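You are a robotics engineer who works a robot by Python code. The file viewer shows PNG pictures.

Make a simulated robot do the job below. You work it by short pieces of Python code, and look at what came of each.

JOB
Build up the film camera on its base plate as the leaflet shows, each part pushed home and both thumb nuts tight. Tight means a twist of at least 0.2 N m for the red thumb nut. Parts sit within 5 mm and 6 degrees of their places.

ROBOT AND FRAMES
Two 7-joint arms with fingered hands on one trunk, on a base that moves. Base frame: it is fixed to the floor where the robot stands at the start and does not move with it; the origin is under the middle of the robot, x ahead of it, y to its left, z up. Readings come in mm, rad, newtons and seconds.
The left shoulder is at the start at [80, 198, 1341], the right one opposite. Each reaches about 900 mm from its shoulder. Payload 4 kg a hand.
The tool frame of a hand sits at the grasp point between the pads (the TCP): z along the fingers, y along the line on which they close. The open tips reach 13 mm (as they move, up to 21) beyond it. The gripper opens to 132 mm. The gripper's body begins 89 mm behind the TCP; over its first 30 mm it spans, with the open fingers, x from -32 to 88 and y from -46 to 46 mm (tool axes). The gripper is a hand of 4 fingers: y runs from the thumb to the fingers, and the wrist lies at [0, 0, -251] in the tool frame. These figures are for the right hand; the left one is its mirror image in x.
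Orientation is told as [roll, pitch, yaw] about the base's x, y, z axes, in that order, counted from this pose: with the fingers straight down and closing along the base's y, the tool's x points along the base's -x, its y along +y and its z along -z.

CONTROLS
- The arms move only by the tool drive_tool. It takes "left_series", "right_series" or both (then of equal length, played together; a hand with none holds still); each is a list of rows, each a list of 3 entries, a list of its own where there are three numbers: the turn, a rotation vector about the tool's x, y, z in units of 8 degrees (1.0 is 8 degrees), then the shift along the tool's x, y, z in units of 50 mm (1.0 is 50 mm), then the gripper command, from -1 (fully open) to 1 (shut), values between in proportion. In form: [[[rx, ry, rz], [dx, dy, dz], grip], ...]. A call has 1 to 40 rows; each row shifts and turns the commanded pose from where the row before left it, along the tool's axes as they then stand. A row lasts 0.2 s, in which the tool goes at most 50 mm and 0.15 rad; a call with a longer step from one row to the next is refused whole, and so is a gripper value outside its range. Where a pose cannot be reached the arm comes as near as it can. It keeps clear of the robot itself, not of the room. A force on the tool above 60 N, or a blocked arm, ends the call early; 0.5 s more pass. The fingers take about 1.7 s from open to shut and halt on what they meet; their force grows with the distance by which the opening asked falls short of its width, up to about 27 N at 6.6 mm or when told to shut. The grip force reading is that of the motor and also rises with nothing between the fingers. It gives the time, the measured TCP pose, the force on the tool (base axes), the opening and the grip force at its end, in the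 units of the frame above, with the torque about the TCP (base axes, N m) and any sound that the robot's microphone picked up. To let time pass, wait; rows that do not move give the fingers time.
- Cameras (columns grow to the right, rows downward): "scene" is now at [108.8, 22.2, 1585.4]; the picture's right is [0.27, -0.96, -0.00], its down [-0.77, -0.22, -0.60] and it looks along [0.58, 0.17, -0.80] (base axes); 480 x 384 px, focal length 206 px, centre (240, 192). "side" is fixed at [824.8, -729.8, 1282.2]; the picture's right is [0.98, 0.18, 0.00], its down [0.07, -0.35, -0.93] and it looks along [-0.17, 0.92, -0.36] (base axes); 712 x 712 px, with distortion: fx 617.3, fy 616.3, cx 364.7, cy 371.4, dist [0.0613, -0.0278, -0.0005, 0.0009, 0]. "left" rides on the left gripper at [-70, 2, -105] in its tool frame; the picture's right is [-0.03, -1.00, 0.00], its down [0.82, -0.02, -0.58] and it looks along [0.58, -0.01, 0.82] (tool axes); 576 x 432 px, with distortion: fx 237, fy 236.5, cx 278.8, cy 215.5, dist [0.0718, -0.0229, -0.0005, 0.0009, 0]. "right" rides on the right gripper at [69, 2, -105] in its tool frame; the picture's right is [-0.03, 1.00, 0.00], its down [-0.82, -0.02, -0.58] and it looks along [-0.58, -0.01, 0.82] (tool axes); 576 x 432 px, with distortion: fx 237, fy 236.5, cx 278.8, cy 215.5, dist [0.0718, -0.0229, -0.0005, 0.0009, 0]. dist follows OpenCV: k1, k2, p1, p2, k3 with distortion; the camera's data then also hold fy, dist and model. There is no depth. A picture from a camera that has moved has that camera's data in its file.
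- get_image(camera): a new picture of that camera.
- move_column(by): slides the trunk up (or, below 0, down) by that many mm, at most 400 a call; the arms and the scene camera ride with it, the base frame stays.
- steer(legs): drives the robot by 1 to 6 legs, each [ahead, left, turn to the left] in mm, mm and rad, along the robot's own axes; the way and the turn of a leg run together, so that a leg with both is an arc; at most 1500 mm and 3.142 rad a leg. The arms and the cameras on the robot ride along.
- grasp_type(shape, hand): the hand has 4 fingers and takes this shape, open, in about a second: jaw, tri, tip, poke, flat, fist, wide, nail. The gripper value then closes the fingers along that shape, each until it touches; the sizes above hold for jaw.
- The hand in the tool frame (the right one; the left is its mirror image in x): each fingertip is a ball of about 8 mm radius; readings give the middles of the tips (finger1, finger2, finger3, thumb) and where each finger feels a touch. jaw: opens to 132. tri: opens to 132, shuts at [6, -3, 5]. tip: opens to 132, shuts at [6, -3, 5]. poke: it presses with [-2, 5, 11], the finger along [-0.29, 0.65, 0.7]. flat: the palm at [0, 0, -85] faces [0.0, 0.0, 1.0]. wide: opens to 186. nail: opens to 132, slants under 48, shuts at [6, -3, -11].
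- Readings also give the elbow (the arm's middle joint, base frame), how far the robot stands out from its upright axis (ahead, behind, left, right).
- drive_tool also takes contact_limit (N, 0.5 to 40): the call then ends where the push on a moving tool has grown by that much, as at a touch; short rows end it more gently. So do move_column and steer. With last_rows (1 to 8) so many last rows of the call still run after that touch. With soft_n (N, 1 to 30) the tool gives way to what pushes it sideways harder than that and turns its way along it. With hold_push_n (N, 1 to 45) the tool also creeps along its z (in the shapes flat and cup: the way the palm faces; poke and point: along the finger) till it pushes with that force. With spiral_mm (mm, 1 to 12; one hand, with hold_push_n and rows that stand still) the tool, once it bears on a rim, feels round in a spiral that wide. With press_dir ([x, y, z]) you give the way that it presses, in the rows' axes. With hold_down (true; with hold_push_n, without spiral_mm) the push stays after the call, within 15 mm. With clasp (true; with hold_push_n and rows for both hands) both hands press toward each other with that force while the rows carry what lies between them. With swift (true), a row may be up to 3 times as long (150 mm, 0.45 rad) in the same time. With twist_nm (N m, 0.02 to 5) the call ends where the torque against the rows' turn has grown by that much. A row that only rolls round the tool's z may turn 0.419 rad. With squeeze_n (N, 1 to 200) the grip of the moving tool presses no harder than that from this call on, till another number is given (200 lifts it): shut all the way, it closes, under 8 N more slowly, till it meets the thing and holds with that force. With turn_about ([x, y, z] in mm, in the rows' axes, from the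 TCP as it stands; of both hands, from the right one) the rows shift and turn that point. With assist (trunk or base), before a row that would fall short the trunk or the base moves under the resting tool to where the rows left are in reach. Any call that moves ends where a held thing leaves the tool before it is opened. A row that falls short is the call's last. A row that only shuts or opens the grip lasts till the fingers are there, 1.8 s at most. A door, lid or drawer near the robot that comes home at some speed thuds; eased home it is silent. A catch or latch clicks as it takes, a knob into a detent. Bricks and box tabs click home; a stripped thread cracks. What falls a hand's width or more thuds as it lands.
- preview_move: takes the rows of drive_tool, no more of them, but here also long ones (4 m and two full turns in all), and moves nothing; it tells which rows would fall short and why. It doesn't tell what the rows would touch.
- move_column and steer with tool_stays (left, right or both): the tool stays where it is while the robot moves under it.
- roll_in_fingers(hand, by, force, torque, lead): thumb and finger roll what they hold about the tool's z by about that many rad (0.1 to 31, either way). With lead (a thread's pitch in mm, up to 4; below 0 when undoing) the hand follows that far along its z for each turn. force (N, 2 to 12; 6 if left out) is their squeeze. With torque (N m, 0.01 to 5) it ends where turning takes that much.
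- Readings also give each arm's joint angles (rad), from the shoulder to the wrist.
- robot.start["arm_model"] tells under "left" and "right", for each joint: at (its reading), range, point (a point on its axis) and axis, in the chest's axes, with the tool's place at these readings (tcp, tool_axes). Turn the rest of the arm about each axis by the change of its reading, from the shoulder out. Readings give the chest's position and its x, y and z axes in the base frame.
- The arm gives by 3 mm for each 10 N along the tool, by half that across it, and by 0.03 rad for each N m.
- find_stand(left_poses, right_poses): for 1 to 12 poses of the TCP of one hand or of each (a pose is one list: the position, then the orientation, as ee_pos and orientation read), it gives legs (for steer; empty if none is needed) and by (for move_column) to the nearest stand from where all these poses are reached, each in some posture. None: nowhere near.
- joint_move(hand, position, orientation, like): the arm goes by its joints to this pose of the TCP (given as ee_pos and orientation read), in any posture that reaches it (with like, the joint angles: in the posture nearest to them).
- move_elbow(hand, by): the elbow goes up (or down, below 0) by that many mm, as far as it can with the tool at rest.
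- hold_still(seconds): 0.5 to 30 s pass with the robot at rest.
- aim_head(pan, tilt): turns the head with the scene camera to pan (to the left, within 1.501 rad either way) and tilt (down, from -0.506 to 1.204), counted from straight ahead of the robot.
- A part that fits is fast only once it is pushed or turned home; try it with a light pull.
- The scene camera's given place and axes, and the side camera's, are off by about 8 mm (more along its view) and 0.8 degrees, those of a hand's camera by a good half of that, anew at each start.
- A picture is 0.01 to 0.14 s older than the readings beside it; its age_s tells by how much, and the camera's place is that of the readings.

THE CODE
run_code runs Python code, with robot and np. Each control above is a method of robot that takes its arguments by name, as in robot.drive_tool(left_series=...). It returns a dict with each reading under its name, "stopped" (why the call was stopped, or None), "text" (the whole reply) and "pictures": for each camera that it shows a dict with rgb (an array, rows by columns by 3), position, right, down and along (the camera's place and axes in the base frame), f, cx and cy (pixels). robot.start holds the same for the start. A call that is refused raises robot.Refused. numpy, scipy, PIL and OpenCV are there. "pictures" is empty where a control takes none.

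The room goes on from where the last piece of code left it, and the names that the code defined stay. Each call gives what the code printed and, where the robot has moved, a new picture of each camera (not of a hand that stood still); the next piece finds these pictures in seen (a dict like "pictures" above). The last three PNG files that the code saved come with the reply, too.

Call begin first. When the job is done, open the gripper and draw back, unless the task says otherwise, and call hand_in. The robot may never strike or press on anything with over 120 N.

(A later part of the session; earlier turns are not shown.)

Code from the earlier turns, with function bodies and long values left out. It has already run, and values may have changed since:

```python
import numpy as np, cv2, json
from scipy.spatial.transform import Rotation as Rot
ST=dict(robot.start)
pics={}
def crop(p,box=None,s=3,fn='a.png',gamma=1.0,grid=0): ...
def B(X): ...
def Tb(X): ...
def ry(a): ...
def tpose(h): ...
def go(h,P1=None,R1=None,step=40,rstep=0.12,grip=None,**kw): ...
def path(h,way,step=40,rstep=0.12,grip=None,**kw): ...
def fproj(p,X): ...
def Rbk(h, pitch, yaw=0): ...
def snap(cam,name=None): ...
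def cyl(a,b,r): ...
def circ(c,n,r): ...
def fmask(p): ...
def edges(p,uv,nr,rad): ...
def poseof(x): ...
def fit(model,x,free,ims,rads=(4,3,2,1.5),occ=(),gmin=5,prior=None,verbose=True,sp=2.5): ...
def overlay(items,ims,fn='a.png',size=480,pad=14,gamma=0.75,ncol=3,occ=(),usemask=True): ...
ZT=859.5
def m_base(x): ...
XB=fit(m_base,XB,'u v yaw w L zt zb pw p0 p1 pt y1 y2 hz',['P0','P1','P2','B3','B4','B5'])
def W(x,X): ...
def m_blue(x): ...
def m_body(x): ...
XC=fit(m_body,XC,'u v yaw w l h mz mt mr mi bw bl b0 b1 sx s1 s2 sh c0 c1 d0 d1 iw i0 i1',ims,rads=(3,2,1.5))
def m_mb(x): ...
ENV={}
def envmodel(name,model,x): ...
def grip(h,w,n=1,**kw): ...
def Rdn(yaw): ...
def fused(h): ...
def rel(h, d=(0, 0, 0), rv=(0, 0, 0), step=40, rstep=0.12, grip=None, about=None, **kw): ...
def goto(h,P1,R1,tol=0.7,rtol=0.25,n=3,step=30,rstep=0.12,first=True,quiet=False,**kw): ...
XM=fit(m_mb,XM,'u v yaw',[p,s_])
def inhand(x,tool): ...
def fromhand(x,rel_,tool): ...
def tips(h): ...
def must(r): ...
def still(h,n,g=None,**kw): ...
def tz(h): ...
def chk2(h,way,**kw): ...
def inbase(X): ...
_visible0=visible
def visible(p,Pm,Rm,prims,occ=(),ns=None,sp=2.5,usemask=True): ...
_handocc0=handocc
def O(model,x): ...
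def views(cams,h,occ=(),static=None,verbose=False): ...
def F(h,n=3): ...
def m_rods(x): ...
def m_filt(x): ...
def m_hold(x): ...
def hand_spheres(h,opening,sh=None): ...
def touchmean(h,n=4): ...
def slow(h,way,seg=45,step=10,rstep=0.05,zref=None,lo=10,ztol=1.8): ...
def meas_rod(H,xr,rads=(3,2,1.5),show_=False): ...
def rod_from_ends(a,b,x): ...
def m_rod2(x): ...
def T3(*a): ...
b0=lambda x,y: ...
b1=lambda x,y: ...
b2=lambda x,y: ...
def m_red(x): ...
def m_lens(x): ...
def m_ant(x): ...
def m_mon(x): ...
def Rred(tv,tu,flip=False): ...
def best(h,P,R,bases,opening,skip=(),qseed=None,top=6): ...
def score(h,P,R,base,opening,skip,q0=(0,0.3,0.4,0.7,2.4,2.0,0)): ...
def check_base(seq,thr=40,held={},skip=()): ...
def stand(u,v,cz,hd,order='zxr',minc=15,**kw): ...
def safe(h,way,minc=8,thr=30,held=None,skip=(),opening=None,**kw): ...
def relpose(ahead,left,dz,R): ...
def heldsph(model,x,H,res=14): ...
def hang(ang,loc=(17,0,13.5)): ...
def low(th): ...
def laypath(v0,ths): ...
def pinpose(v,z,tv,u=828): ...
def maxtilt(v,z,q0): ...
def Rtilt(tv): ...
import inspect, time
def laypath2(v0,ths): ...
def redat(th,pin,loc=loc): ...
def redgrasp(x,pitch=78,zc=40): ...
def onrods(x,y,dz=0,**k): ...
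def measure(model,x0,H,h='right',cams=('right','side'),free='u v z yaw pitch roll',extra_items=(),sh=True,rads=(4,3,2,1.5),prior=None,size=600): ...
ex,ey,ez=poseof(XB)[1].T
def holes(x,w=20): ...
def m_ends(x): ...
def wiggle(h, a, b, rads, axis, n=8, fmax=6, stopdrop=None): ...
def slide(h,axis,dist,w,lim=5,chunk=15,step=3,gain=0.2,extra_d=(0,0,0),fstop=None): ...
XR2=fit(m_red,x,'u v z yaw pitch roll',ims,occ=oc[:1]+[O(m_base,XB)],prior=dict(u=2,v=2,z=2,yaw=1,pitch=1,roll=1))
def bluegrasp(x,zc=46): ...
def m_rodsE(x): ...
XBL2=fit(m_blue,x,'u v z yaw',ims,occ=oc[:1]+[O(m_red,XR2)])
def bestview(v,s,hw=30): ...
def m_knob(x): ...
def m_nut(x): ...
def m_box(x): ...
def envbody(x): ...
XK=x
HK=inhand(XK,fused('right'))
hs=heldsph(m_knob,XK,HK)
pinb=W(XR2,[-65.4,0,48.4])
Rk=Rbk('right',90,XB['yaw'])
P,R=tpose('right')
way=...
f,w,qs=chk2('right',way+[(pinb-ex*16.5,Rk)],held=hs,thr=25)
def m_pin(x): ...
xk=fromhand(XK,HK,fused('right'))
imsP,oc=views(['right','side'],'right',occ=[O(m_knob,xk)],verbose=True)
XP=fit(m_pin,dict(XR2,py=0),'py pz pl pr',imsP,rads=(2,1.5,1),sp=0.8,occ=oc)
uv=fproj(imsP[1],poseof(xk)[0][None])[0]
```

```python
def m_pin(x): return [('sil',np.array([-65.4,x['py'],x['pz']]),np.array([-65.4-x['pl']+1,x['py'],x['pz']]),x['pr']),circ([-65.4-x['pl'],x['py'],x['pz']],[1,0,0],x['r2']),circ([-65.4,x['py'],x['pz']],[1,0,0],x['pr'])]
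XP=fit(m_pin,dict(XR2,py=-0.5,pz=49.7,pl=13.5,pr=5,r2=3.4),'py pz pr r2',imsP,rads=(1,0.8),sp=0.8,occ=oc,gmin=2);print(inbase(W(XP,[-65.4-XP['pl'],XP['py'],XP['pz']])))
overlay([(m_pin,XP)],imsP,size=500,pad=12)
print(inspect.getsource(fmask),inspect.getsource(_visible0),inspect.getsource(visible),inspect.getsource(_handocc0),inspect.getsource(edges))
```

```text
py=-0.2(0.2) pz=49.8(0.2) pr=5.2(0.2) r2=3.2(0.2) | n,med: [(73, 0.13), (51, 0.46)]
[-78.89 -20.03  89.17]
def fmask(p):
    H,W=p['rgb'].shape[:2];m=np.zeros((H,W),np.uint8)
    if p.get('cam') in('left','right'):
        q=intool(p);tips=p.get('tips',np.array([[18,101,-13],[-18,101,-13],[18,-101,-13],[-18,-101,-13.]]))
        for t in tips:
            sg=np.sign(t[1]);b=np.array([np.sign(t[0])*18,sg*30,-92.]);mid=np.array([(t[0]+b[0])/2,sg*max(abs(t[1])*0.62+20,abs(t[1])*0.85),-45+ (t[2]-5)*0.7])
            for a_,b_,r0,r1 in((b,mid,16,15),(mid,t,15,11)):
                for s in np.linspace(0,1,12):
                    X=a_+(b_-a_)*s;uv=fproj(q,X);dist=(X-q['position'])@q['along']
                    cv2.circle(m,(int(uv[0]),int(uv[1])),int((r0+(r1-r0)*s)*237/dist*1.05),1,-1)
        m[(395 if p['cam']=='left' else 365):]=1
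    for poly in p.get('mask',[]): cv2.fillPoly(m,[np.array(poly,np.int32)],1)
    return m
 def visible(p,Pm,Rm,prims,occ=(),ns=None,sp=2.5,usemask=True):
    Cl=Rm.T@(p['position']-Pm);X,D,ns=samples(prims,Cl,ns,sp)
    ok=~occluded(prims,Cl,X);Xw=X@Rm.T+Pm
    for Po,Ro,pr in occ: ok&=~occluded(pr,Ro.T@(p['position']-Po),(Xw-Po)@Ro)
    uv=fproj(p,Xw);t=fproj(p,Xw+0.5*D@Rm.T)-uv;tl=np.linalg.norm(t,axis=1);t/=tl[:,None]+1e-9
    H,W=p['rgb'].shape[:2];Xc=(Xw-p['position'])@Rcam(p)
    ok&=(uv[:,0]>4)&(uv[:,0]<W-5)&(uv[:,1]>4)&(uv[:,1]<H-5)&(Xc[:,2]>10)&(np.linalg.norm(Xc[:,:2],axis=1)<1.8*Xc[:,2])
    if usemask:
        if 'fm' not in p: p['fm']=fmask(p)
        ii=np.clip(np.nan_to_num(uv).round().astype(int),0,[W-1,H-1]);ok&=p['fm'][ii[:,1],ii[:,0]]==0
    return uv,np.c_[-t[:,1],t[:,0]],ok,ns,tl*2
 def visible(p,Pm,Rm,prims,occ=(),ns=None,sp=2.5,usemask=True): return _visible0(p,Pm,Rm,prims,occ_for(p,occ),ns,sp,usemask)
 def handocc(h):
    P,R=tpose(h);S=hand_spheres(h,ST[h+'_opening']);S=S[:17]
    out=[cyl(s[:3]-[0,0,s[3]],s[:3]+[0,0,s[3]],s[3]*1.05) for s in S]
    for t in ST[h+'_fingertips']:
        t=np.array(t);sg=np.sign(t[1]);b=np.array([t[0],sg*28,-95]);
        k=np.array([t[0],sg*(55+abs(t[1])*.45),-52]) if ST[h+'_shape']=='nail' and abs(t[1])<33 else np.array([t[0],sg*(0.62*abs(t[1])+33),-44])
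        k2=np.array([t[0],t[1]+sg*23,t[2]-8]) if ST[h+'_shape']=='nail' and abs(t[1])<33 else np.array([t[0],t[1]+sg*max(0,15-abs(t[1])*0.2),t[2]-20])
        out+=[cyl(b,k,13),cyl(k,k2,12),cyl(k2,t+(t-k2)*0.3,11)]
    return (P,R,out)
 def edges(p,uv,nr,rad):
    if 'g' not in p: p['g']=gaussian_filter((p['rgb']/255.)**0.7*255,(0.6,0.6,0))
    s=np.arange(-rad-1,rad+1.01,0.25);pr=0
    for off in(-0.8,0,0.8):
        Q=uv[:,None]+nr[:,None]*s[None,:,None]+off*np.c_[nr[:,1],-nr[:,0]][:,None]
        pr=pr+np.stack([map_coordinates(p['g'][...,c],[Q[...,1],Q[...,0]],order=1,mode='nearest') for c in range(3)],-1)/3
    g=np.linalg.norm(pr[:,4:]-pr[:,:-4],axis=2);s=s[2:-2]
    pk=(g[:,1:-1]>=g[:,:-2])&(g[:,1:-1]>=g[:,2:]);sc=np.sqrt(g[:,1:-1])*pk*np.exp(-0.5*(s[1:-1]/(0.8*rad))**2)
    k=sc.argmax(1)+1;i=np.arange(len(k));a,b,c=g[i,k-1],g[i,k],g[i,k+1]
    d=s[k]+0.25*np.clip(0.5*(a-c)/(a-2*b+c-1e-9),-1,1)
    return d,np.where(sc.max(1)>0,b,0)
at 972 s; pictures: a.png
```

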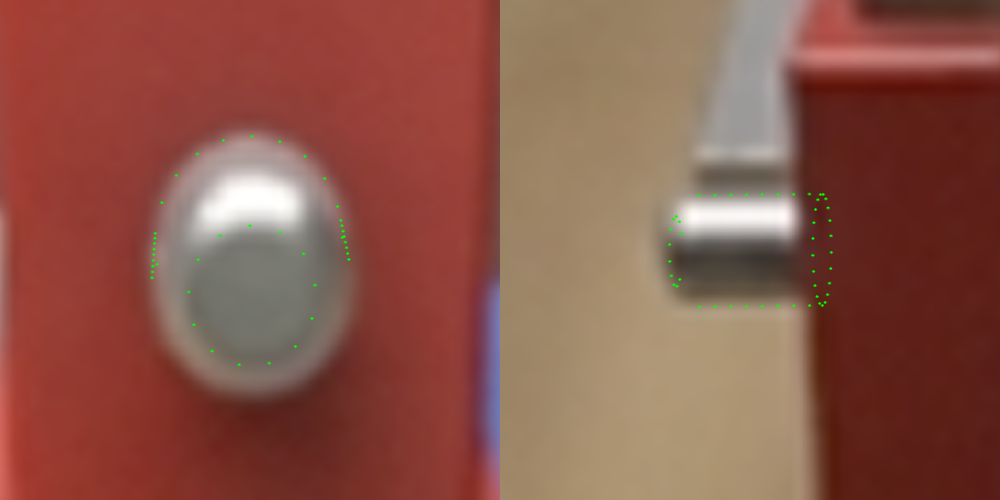

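```python
def m_knob2(x): return [cyl([0,0,0],[0,0,x['h1']],x['r']),cyl([0,0,x['h1']],[0,0,x['h']],x['r2']),circ([0,0,0],[0,0,1],5.5)]
Rkn=poseof(XB)[1]@ry(-90)   # knob z along -ex
def measknob(sh=True,free='u v z yaw pitch'):
    tool=fused('right');xg=fromhand(dict(XK,R=Rkn,r=21.8,h1=14,h=19,r2=19.6),HK,tool);Pm,Rm=poseof(xg)
    a=Rm[:,2];xg=dict(xg,R=Rot.align_vectors([a],[Rkn[:,2]])[0].as_matrix()@Rkn,yaw=0,pitch=0,roll=0)
    ims,oc=views(['right','side'],'right',occ=[O(m_knob,xg)])
    for p in ims: p['fm']=np.zeros(p['rgb'].shape[:2],np.uint8)
    P,R=tool;fo=[]
    for t in ST['right_fingertips']:
        t=np.array(t);sg=np.sign(t[1]);k2=t+[0,sg*15,-20];fo+=[cyl(k2,t+(t-k2)*0.3,9),cyl(k2,[t[0],sg*48,-45],11)]
    oc=[(P,R,fo)]
    x=fit(m_knob2,xg,'u v z pitch roll',ims,rads=(3,2,1.2),sp=1.0,gmin=2,occ=oc,prior=dict(u=2,v=2,z=2,pitch=2,roll=2))
    if sh: overlay([(m_knob2,x),(m_pin,XP)],ims,size=600,occ=oc)
    Pm,Rm=poseof(x);print('knob back centre',inbase(Pm),'axis',Rm[:,2]@poseof(XB)[1]);return x,tool
tipP=W(XP,[-65.4-XP['pl'],XP['py'],XP['pz']])
must(go('right',tipP-ex*(16.5+7)+[0,0,2],Rk,step=10,quiet=True));still('right',2,quiet=True)
xk,tool=measknob();print(inhand(xk,tool)[0])
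```

```text
u=506.2(0.4) v=-186.5(0.4) z=950.0(0.4) pitch=4.3(1.0) roll=1.1(1.3) | n,med: [(53, 0.53), (89, 0.44)]
knob back centre [-87.88 -21.63  90.46] axis [-1.   -0.    0.07]
[-0.66  0.74 14.4 ]
at 974 s; pictures: scene, right, side, a.png
```

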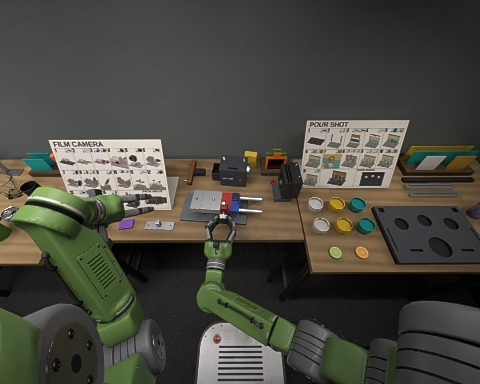

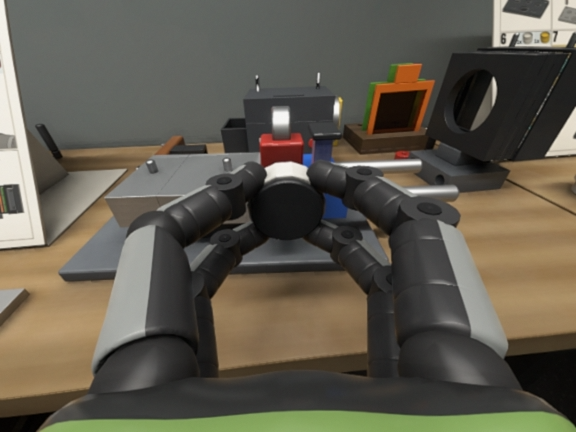

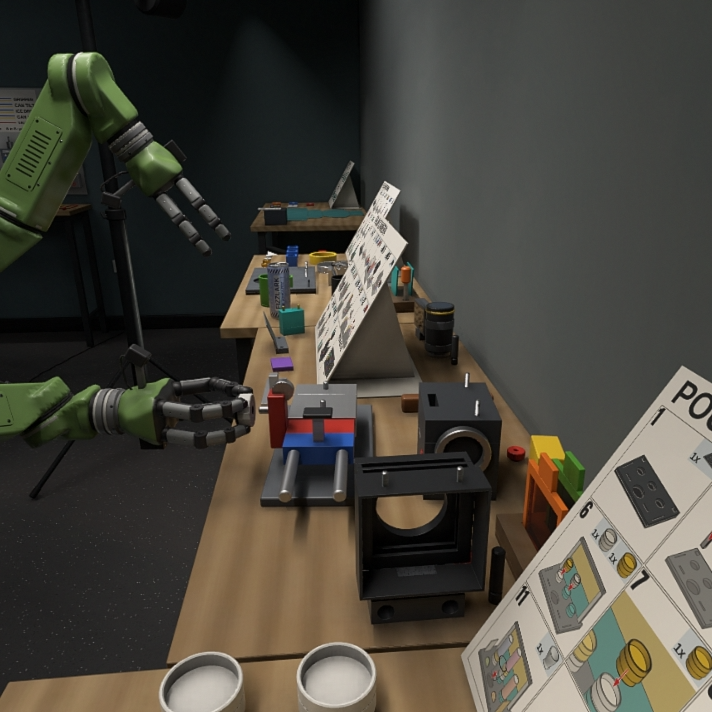

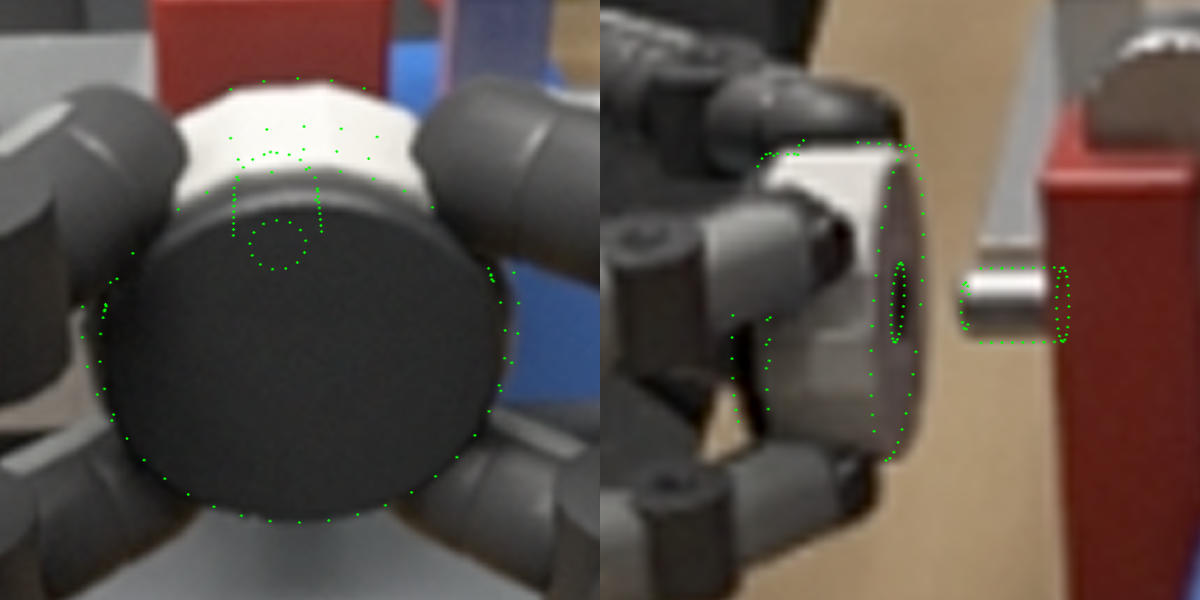

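```python
HK=inhand(xk,tool)
rel('right',ey*1.6-ez*1.3+ex*4,rv=-ey*2.0,about=poseof(xk)[0],step=2,quiet=True);still('right',2,quiet=True)
xk,tool=measknob()
```

```text
u=511.2(0.4) v=-185.5(0.4) z=947.2(0.4) pitch=0.6(1.0) roll=-0.0(1.2) | n,med: [(53, 0.5), (80, 0.67)]
knob back centre [-82.96 -20.16  87.68] axis [-1.   -0.    0.05]
at 976 s; pictures: scene, right, side, a.png
```

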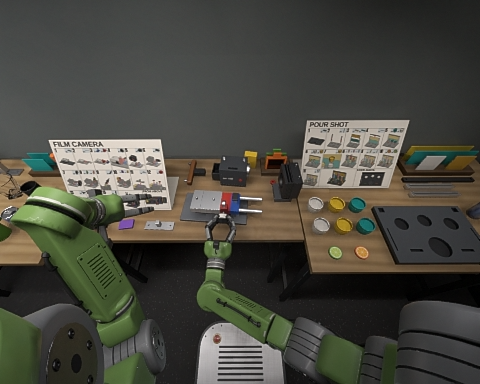

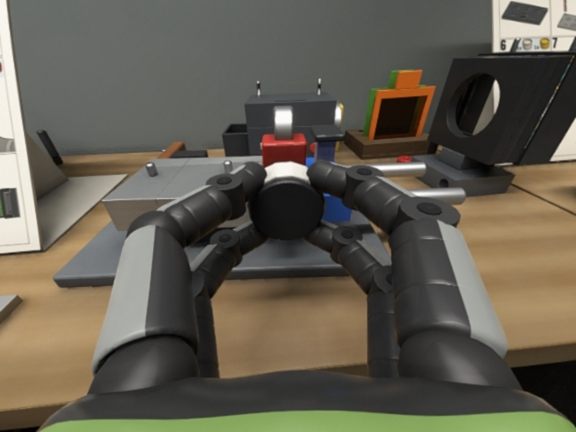

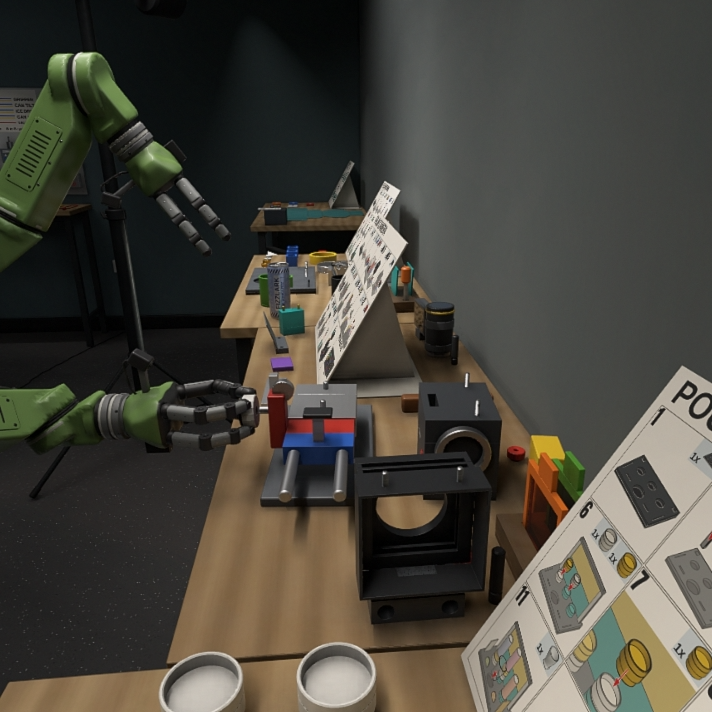

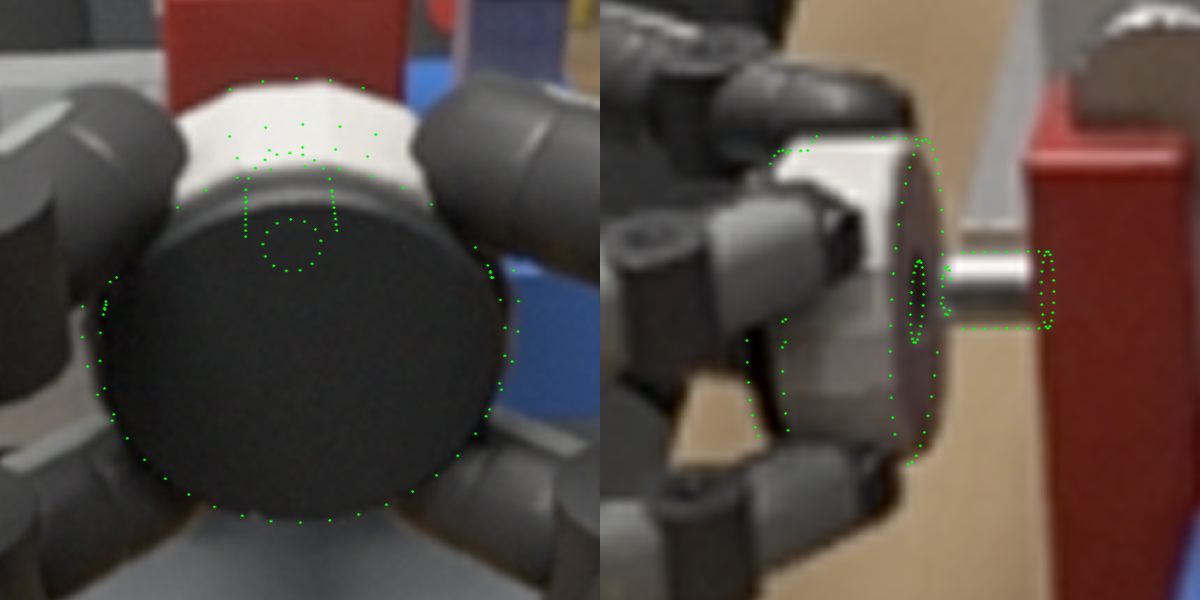

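```python
rel('right',ez*1.4+ex*1.5,step=2,quiet=True);still('right',2,quiet=True)
xk,tool=measknob(sh=False);f0_=F('right');print(f0_)
for i in range(6):
    r=rel('right',ex*1.5,step=1,quiet=True);f=F('right');xk,tool=measknob(sh=False);print(f,tz('right'))
    if -f@ex>1.5: break
xk,tool=measknob()
```

```text
u=512.6(0.4) v=-186.0(0.4) z=948.4(0.4) pitch=1.0(1.0) roll=-0.5(1.3) | n,med: [(55, 0.47), (87, 0.66)]
knob back centre [-81.51 -20.59  88.88] axis [-1.    0.01  0.06]
[ 0.19  0.07 -0.43]
u=514.1(0.4) v=-185.4(0.4) z=949.3(0.4) pitch=0.7(1.0) roll=-0.7(1.3) | n,med: [(61, 0.6), (77, 0.46)]
knob back centre [-80.11 -19.85  89.81] axis [-1.    0.01  0.05]
[ 0.07  0.   -0.55] n=0 open 22.5 gf 12.6 touch z []
u=515.3(0.4) v=-185.7(0.4) z=949.5(0.4) pitch=0.7(1.0) roll=-0.3(1.3) | n,med: [(58, 0.59), (86, 0.42)]
knob back centre [-78.86 -20.03  90.  ] axis [-1.    0.    0.05]
[-0.11 -0.16 -0.5 ] n=0 open 22.5 gf 11.8 touch z []
u=516.9(0.4) v=-185.8(0.4) z=949.6(0.4) pitch=0.2(1.0) roll=-0.5(1.3) | n,med: [(53, 0.49), (72, 0.5)]
knob back centre [-77.28 -20.06  90.11] axis [-1.    0.01  0.04]
[ 0.02  0.09 -0.3 ] n=0 open 22.1 gf 11.5 touch z []
u=518.3(0.4) v=-185.4(0.4) z=950.2(0.4) pitch=0.4(1.0) roll=-0.4(1.4) | n,med: [(62, 0.55), (75, 0.6)]
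knob back centre [-75.87 -19.55  90.67] axis [-1.    0.01  0.04]
[-0.29 -0.7  -1.05] n=0 open 22.2 gf 11.7 touch z []
u=519.3(0.4) v=-186.0(0.4) z=950.2(0.4) pitch=-0.3(1.0) roll=-0.4(1.3) | n,med: [(54, 0.53), (83, 0.47)]
knob back centre [-74.89 -20.07  90.71] axis [-1.    0.01  0.03]
[-0.52 -0.49 -1.8 ] n=0 open 22.2 gf 12.0 touch z []
u=520.4(0.4) v=-185.7(0.4) z=949.9(0.4) pitch=0.3(1.0) roll=-1.1(1.3) | n,med: [(66, 0.54), (76, 0.59)]
knob back centre [-73.73 -19.7   90.37] axis [-1.    0.02  0.04]
[-0.47 -0.37 -1.47] n=0 open 21.7 gf 12.0 touch z []
u=520.5(0.4) v=-185.9(0.4) z=949.8(0.4) pitch=0.5(1.0) roll=-1.8(1.3) | n,med: [(66, 0.54), (71, 0.62)]
knob back centre [-73.66 -19.85  90.26] axis [-1.    0.03  0.04]
at 991 s; pictures: scene, right, side, a.png
```

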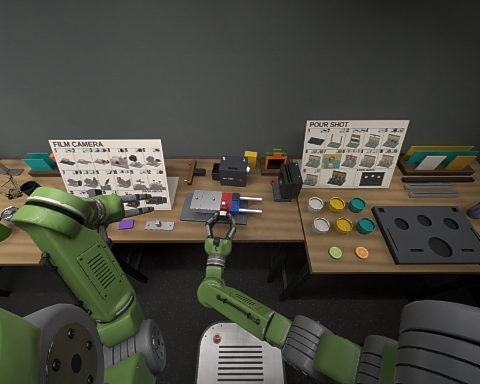

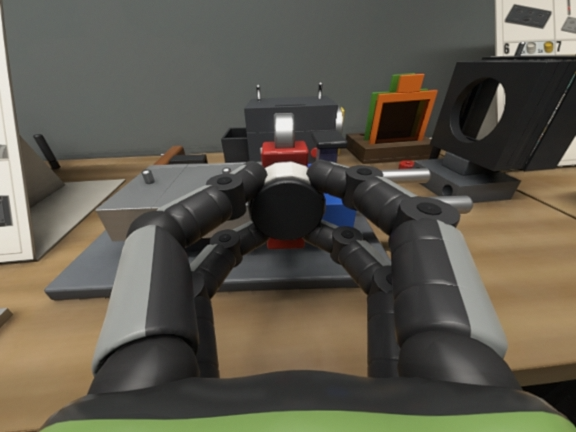

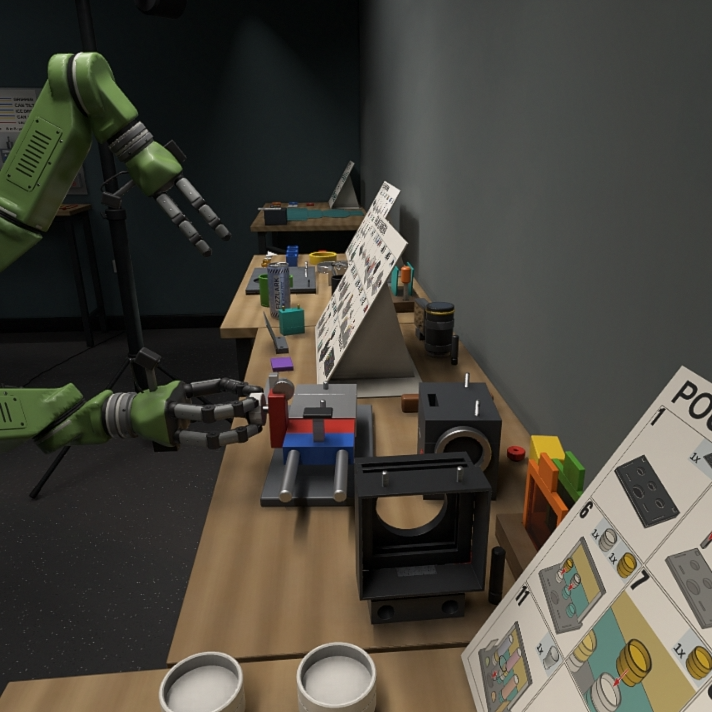

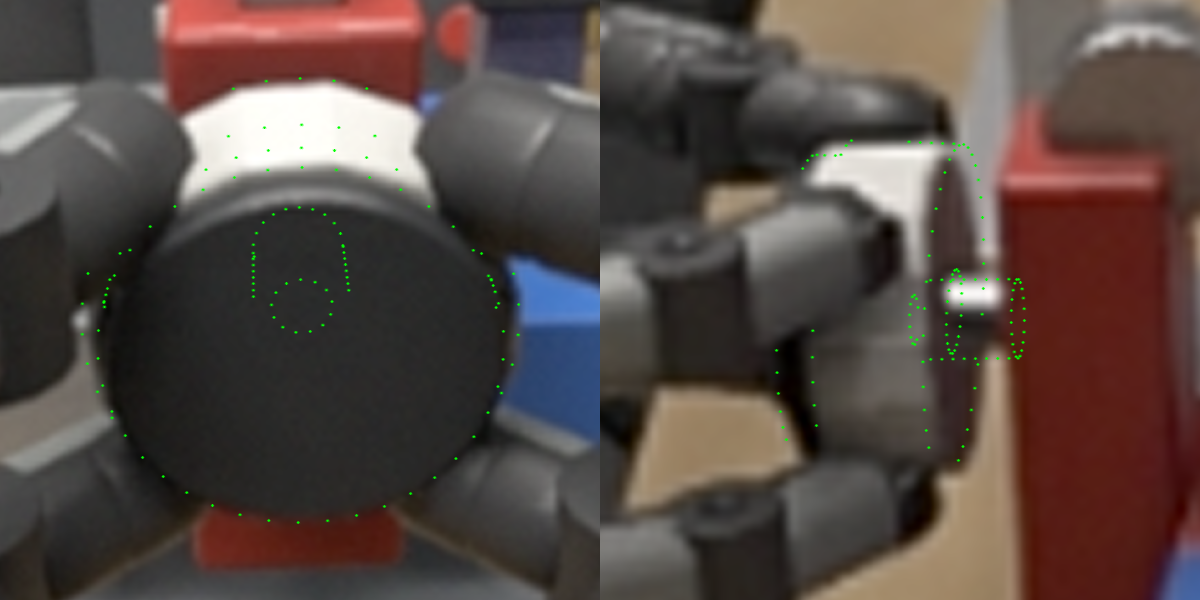

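```python
rel('right',-ez*0.9-ey*0.3,rv=ey*1.5,about=poseof(xk)[0],quiet=True);print(F('right'))
slide('right',ex,14,0.45,lim=5,chunk=3.5,step=1.2)
xk,tool=measknob();tips('right')
```

```text
[-0.36  0.01 -0.06]
  adv 2.9 ax 0.1 lat [0.01 0.08 0.53] M [-0.02 -0.    0.01] op 21.8 
  >> heard: snap
  adv 7.1 ax 2.1 lat [-0.12 -1.47  0.09] M [ 0.01  0.07 -0.04] op 22.2 
  adv 7.3 ax 3.3 lat [-0.03 -0.36  0.79] M [ 0.04  0.1  -0.01] op 22.2 STOP stopped in row 3 (right hand): the force on the tool changed by as muc
u=526.3(0.5) v=-186.1(0.4) z=949.8(0.5) pitch=0.6(1.1) roll=1.7(1.4) | n,med: [(53, 0.63), (81, 0.65)]
knob back centre [-67.89 -19.56  90.28] axis [-1.   -0.03  0.07]
tips [[18.4, 18.8, 3.2], [-18.3, 16.8, 4.1], [-18.0, -15.7, 4.4], [19.1, -16.9, 5.5]] touch None
at 1000 s; pictures: scene, right, side, a.png
```

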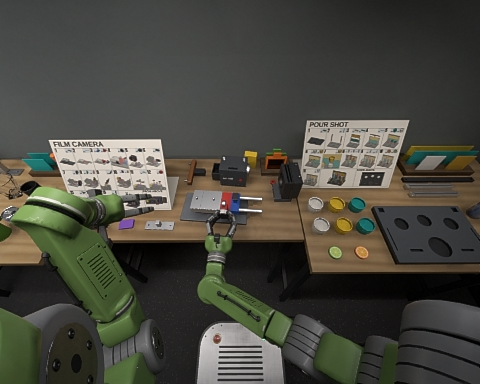

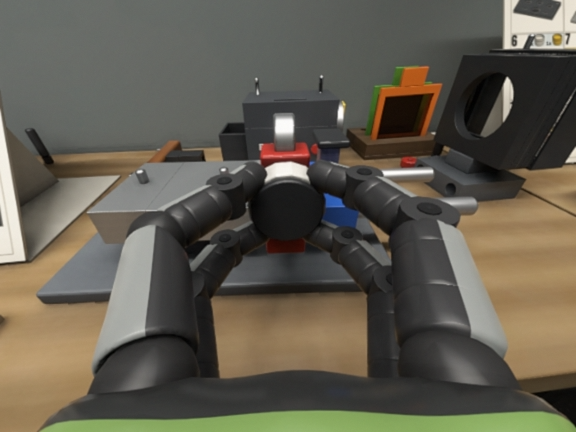

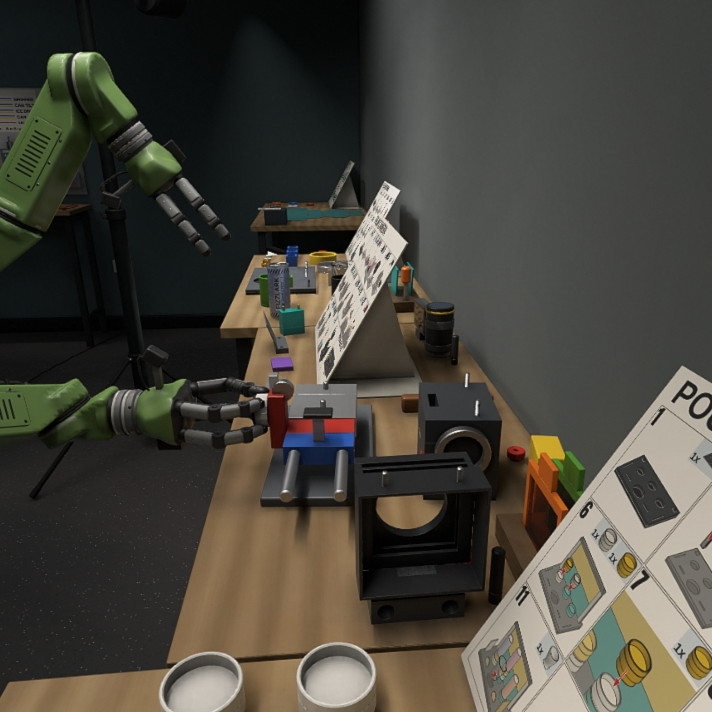

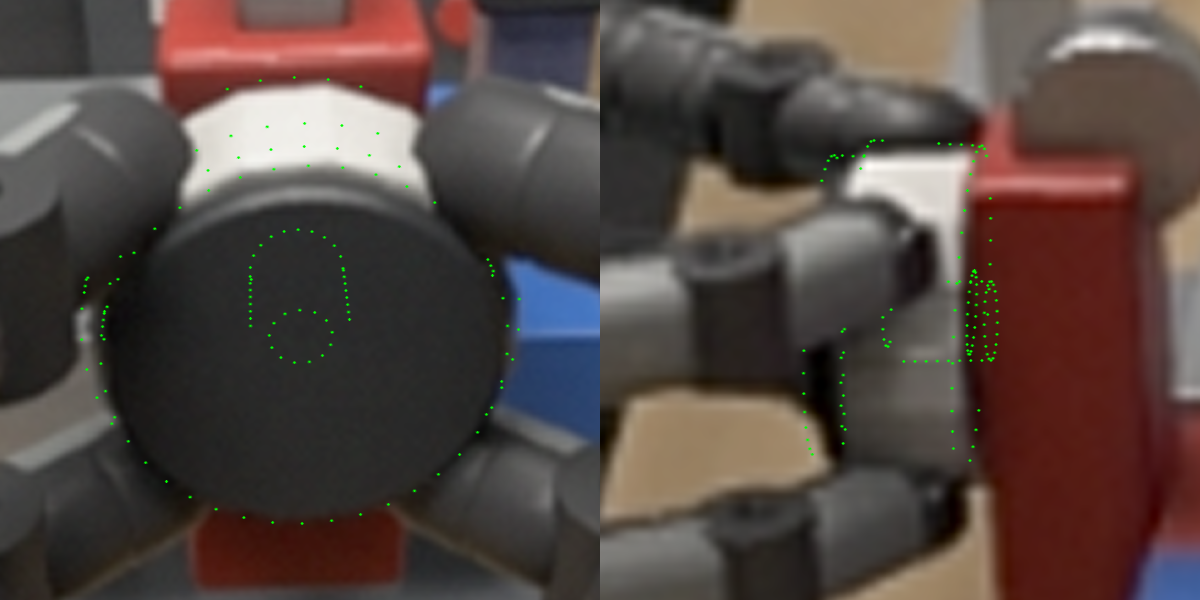

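```python
for i in range(3):
    rel('right',-ex*1.2,quiet=True);f=F('right');print(f@ex)
    if f@ex>1.5: break
rel('right',ex*1.0,quiet=True)
grip('right',30,n=2,quiet=True);grip('right',46,n=2,quiet=True);must(rel('right',-ex*50,step=10,quiet=True,contact_limit=4));still('right',2,quiet=True)
pb=W(XP,[-65.4,XP['py'],XP['pz']]);XK2=dict(XK,u=pb[0],v=pb[1],z=pb[2],R=Rkn,yaw=0,pitch=0,roll=0,r=21.8,h1=14,h=19,r2=19.6)
ims,oc=views(['right','side'],'right',occ=[O(m_knob,XK2)])
XK2=fit(m_knob,XK2,'u v z pitch roll',ims,rads=(2,1.2),sp=1.0,gmin=2,occ=oc+[O(m_red,XR2)],prior=dict(u=2,v=2,z=2,pitch=2,roll=2));print(inbase(poseof(XK2)[0]))
overlay([(m_knob,XK2),(m_red,XR2)],ims,size=600,occ=oc);envmodel('knob',m_knob,XK2)
```

```text
-0.5450273629036252
0.2335328379615857
2.4517800682914275
u=526.2(0.6) v=-186.5(0.4) z=948.2(0.5) pitch=2.8(1.5) roll=0.3(1.3) | n,med: [(126, 0.24), (66, 0.48)]
[-67.9  -20.02  88.66]
at 1011 s; pictures: scene, right, side, a.png
```

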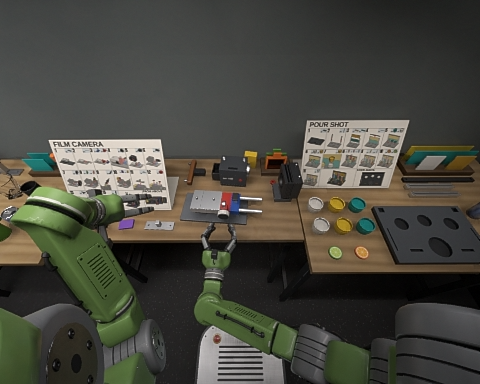

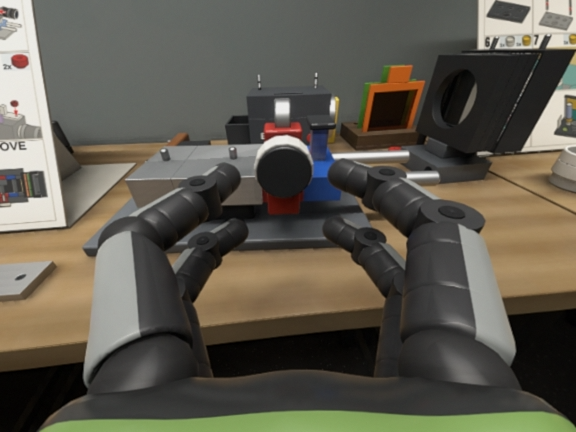

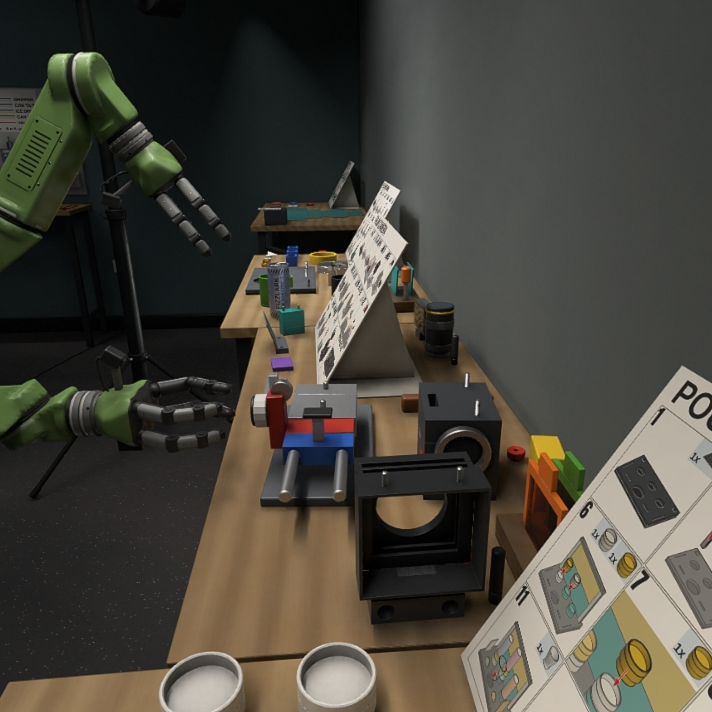

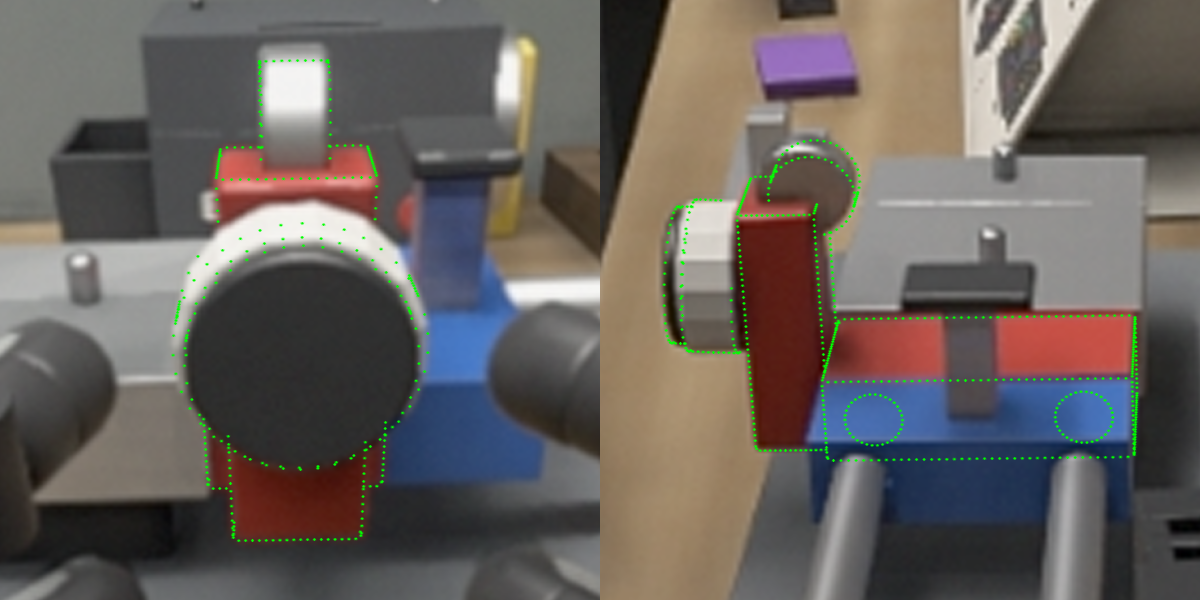

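```python
def bodygrasp(x,yaw=90,dz=24,dy=3):
    Pm,Rm=poseof(x);R=Rm@Rdn(yaw);return W(x,[0,dy,x['h']-dz])-R@[0,0,5],R
pc=W(XB,[0,60,68.8]);XCt=dict(XC,u=pc[0],v=pc[1],z=pc[2],yaw=XB['yaw'],pitch=0,roll=0)
poses=[bodygrasp(XC),bodygrasp(dict(XC,z=ZT+95)),bodygrasp(dict(XCt,z=ZT+95)),bodygrasp(XCt)]
for base in[(120,-150,1420,0),(120,-150,1470,0),(140,-100,1450,0),(90,-150,1420,0),(30,-150,1420,0)]:
    print(base)
    for P_,R_ in poses: print('   ',score('right',P_,R_,base,110,('body','base')))
```

```text
(120, -150, 1420, 0)
    (array([-0.22,  0.77,  0.28,  0.49,  2.55,  1.87, -0.27]), {'battery': 24})
    (array([-0.22,  0.7 ,  0.53,  0.55,  2.35,  2.22, -0.47]), {})
    (array([-0.54,  0.04,  1.05,  0.88,  2.07,  2.62, -0.46]), {})
    (array([-0.54,  0.05,  0.96,  0.93,  2.14,  2.52, -0.38]), {})
(120, -150, 1470, 0)
    (array([-0.22,  0.96,  0.02,  0.36,  2.67,  1.59, -0.15]), {'battery': 24})
    (array([-0.22,  0.71,  0.41,  0.54,  2.46,  2.05, -0.36]), {})
    (array([-0.54,  0.06,  0.89,  0.95,  2.21,  2.43, -0.32]), {})
    (array([-0.54,  0.07,  0.81,  0.96,  2.28,  2.33, -0.25]), {})
(140, -100, 1450, 0)
    (array([-0.14,  0.59,  0.38,  0.59,  2.54,  1.88, -0.36]), {'battery': 24})
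    (array([-0.14,  0.51,  0.64,  0.64,  2.34,  2.23, -0.55]), {})
    (array([-0.46, -0.16,  1.09,  1.03,  2.1 ,  2.57, -0.5 ]), {})
    (array([-0.46, -0.14,  0.99,  1.07,  2.18,  2.47, -0.43]), {})
(90, -150, 1420, 0)
    None
    (array([-0.21,  0.94,  0.31,  0.42,  2.45,  2.06, -0.38]), {})
    (array([-0.51,  0.18,  0.95,  0.83,  2.12,  2.55, -0.44]), {})
    (array([-0.51,  0.18,  0.87,  0.86,  2.19,  2.46, -0.37]), {})
(30, -150, 1420, 0)
    None
    None
    (array([-0.45,  0.47,  0.71,  0.7 ,  2.24,  2.39, -0.37]), {})
    (array([-0.45,  0.47,  0.65,  0.7 ,  2.3 ,  2.3 , -0.31]), {})
at 1011 s; pictures: none, as the robot has not moved
```

```python
P,R=tpose('right')
safe('right',[(P+[0,-40,80],Rbk('right',65,-5)),(np.array([540,-270,1070.]),Rbk('right',15,-60)),(np.array([570,-300,1070.]),Rdn(85))],step=35,quiet=True)
stand(125,-150,1430,0,'zx')
grip('right',108,n=2,quiet=True)
Pg,Rg=bodygrasp(XC)
safe('right',[(Pg+[0,0,85],Rg)],step=30,quiet=True)
goto('right',Pg+[0,0,45],Rg,step=15,n=1)
ims,oc=views(['right','side'],'right',occ=[O(m_body,XC)],static=[(m_base,XB),(m_red,XR2),(m_blue,XBL2),(m_mb,XM)])
x=fit(m_body,XC,'u v yaw',ims,occ=oc[:1]+[O(m_mb,XM)]);overlay([(m_body,x)],ims,size=600,occ=oc[:1]);chk2('right',[(Pg,Rg)],thr=30)
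```

```text
check right IKfail [] near {} q_end [-0.29  0.27  1.05  0.68  2.    2.69 -0.76]
base check {}
stand (array([ 130.49, -141.44,    0.  ]), np.float64(0.11459155902616475)) 1427.0
check right IKfail [] near {} q_end [-0.22  0.61  0.59  0.58  2.36  2.22 -0.47]
right at [ 768.   -219.88  995.84] err [ 0.33  1.01 -1.  ] [0.45 0.17 0.42] F [-0.03  0.63 -0.2 ] q [-0.22  0.61  0.49  0.6   2.42  2.1  -0.39] chestz 1426.8
u=768.3(0.1) v=-221.4(0.1) yaw=-5.8(0.1) | n,med: [(420, 0.33), (377, 0.37)]
check right IKfail [] near {'body': (8, 0, 'finger'), 'battery': (24, 0, 'finger')} q_end [-0.22  0.68  0.33  0.57  2.52  1.92 -0.3 ]
at 1024 s; pictures: scene, right, left, side, a.png
```

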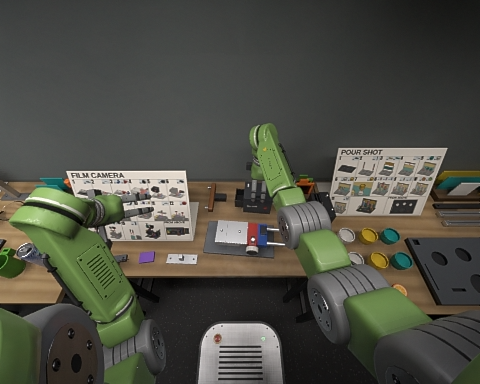

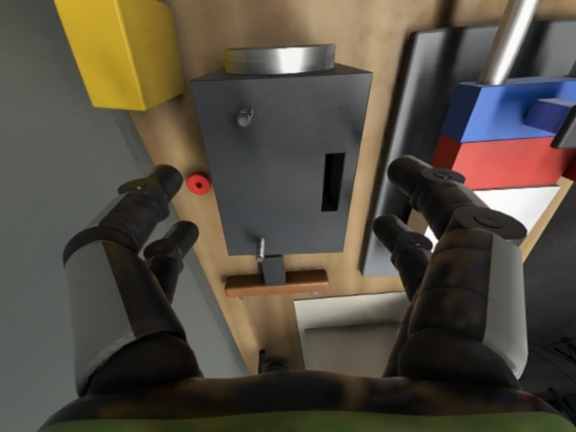

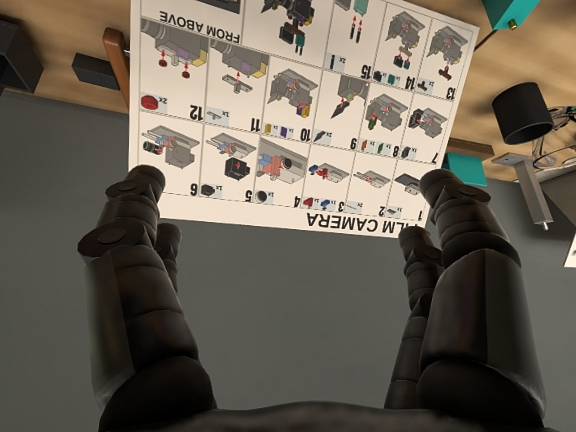

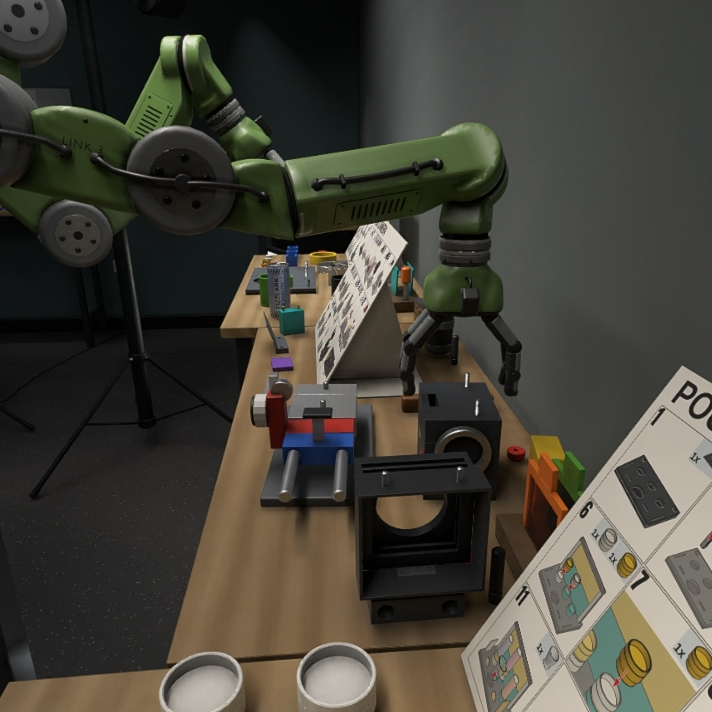

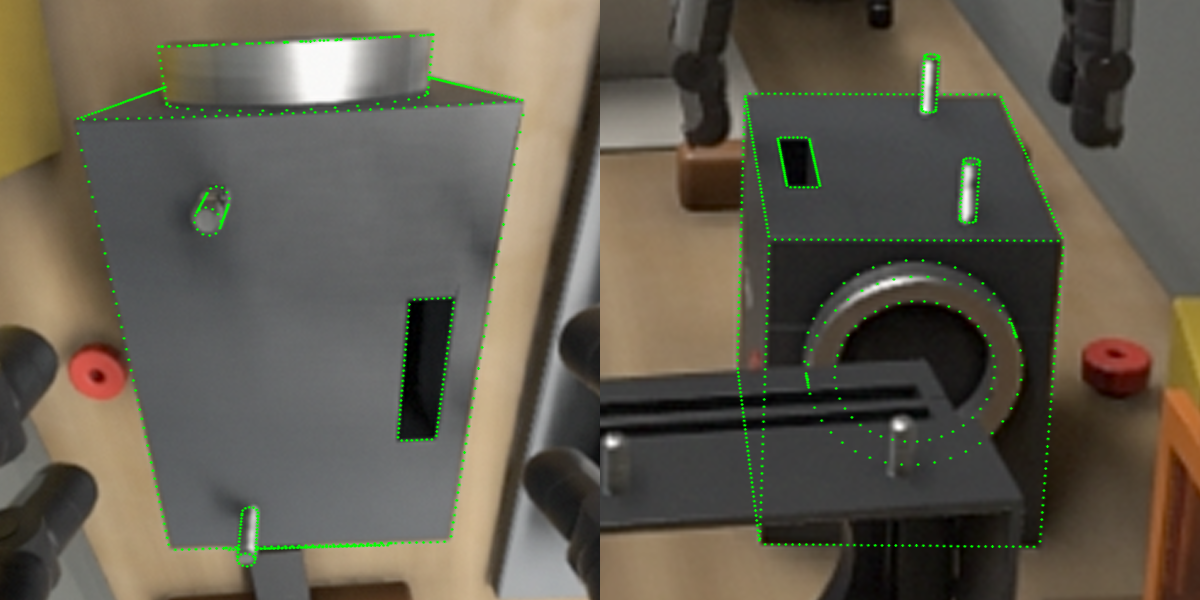

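```python
XC=x;Pg,Rg=bodygrasp(XC)
goto('right',Pg,Rg,step=10,contact_limit=4,n=1)
grip('right',96,n=1,quiet=True);grip('right',None,n=1,squeeze_n=200);print(touchmean('right'));print(F('right'))
HC=inhand(XC,fused('right'))
must(rel('right',[0,0,10],step=3,quiet=True));print(F('right',5),Tb(ST['right_wrist_torque']),tz('right'))
STATIC=[(m_base,XB),(m_red,XR2),(m_blue,XBL2),(m_mb,XM)]
x,ims=measure(m_body,XC,HC);print(inhand(x,fused('right'))[0],HC[0])
```

```text
right at [ 768.79 -219.1   948.86] err [-0.2   0.64  0.98] [-0.05  0.04 -0.24] F [ 0.67  0.54 -0.4 ] q [-0.22  0.67  0.34  0.57  2.52  1.93 -0.3 ] chestz 1426.8
right T-pos [ 768.3  -219.37  948.  ] ori [ 0.11 -0.11 84.34] F [-1.14  0.01  0.1 ] M [ 0.   -0.03 -0.05] open 85.5 gf 27.2 q [-0.21  0.67  0.34  0.57  2.52  1.92 -0.3 ] 
[[ 18.05  45.25   5.88]
 [-17.98  44.88   5.98]
 [-18.   -45.15   4.6 ]
 [ 17.93 -45.2    4.85]]
[ 0.49 -0.17 -0.07]
[  0.24   0.07 -11.13] [0.04 0.03 0.04] n=4 open 82.5 gf 27.0 touch z [6.5, 6.8, 5.6, 4.4]
u=767.9(0.3) v=-222.2(0.1) z=869.6(0.1) yaw=-5.8(0.1) pitch=-0.0(0.2) roll=-0.3(0.1) | n,med: [(312, 0.35), (364, 0.39)]
[ 3.64 -0.3  91.07] [ 2.44  0.23 88.9 ]
at 1036 s; pictures: scene, right, side, a.png
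```

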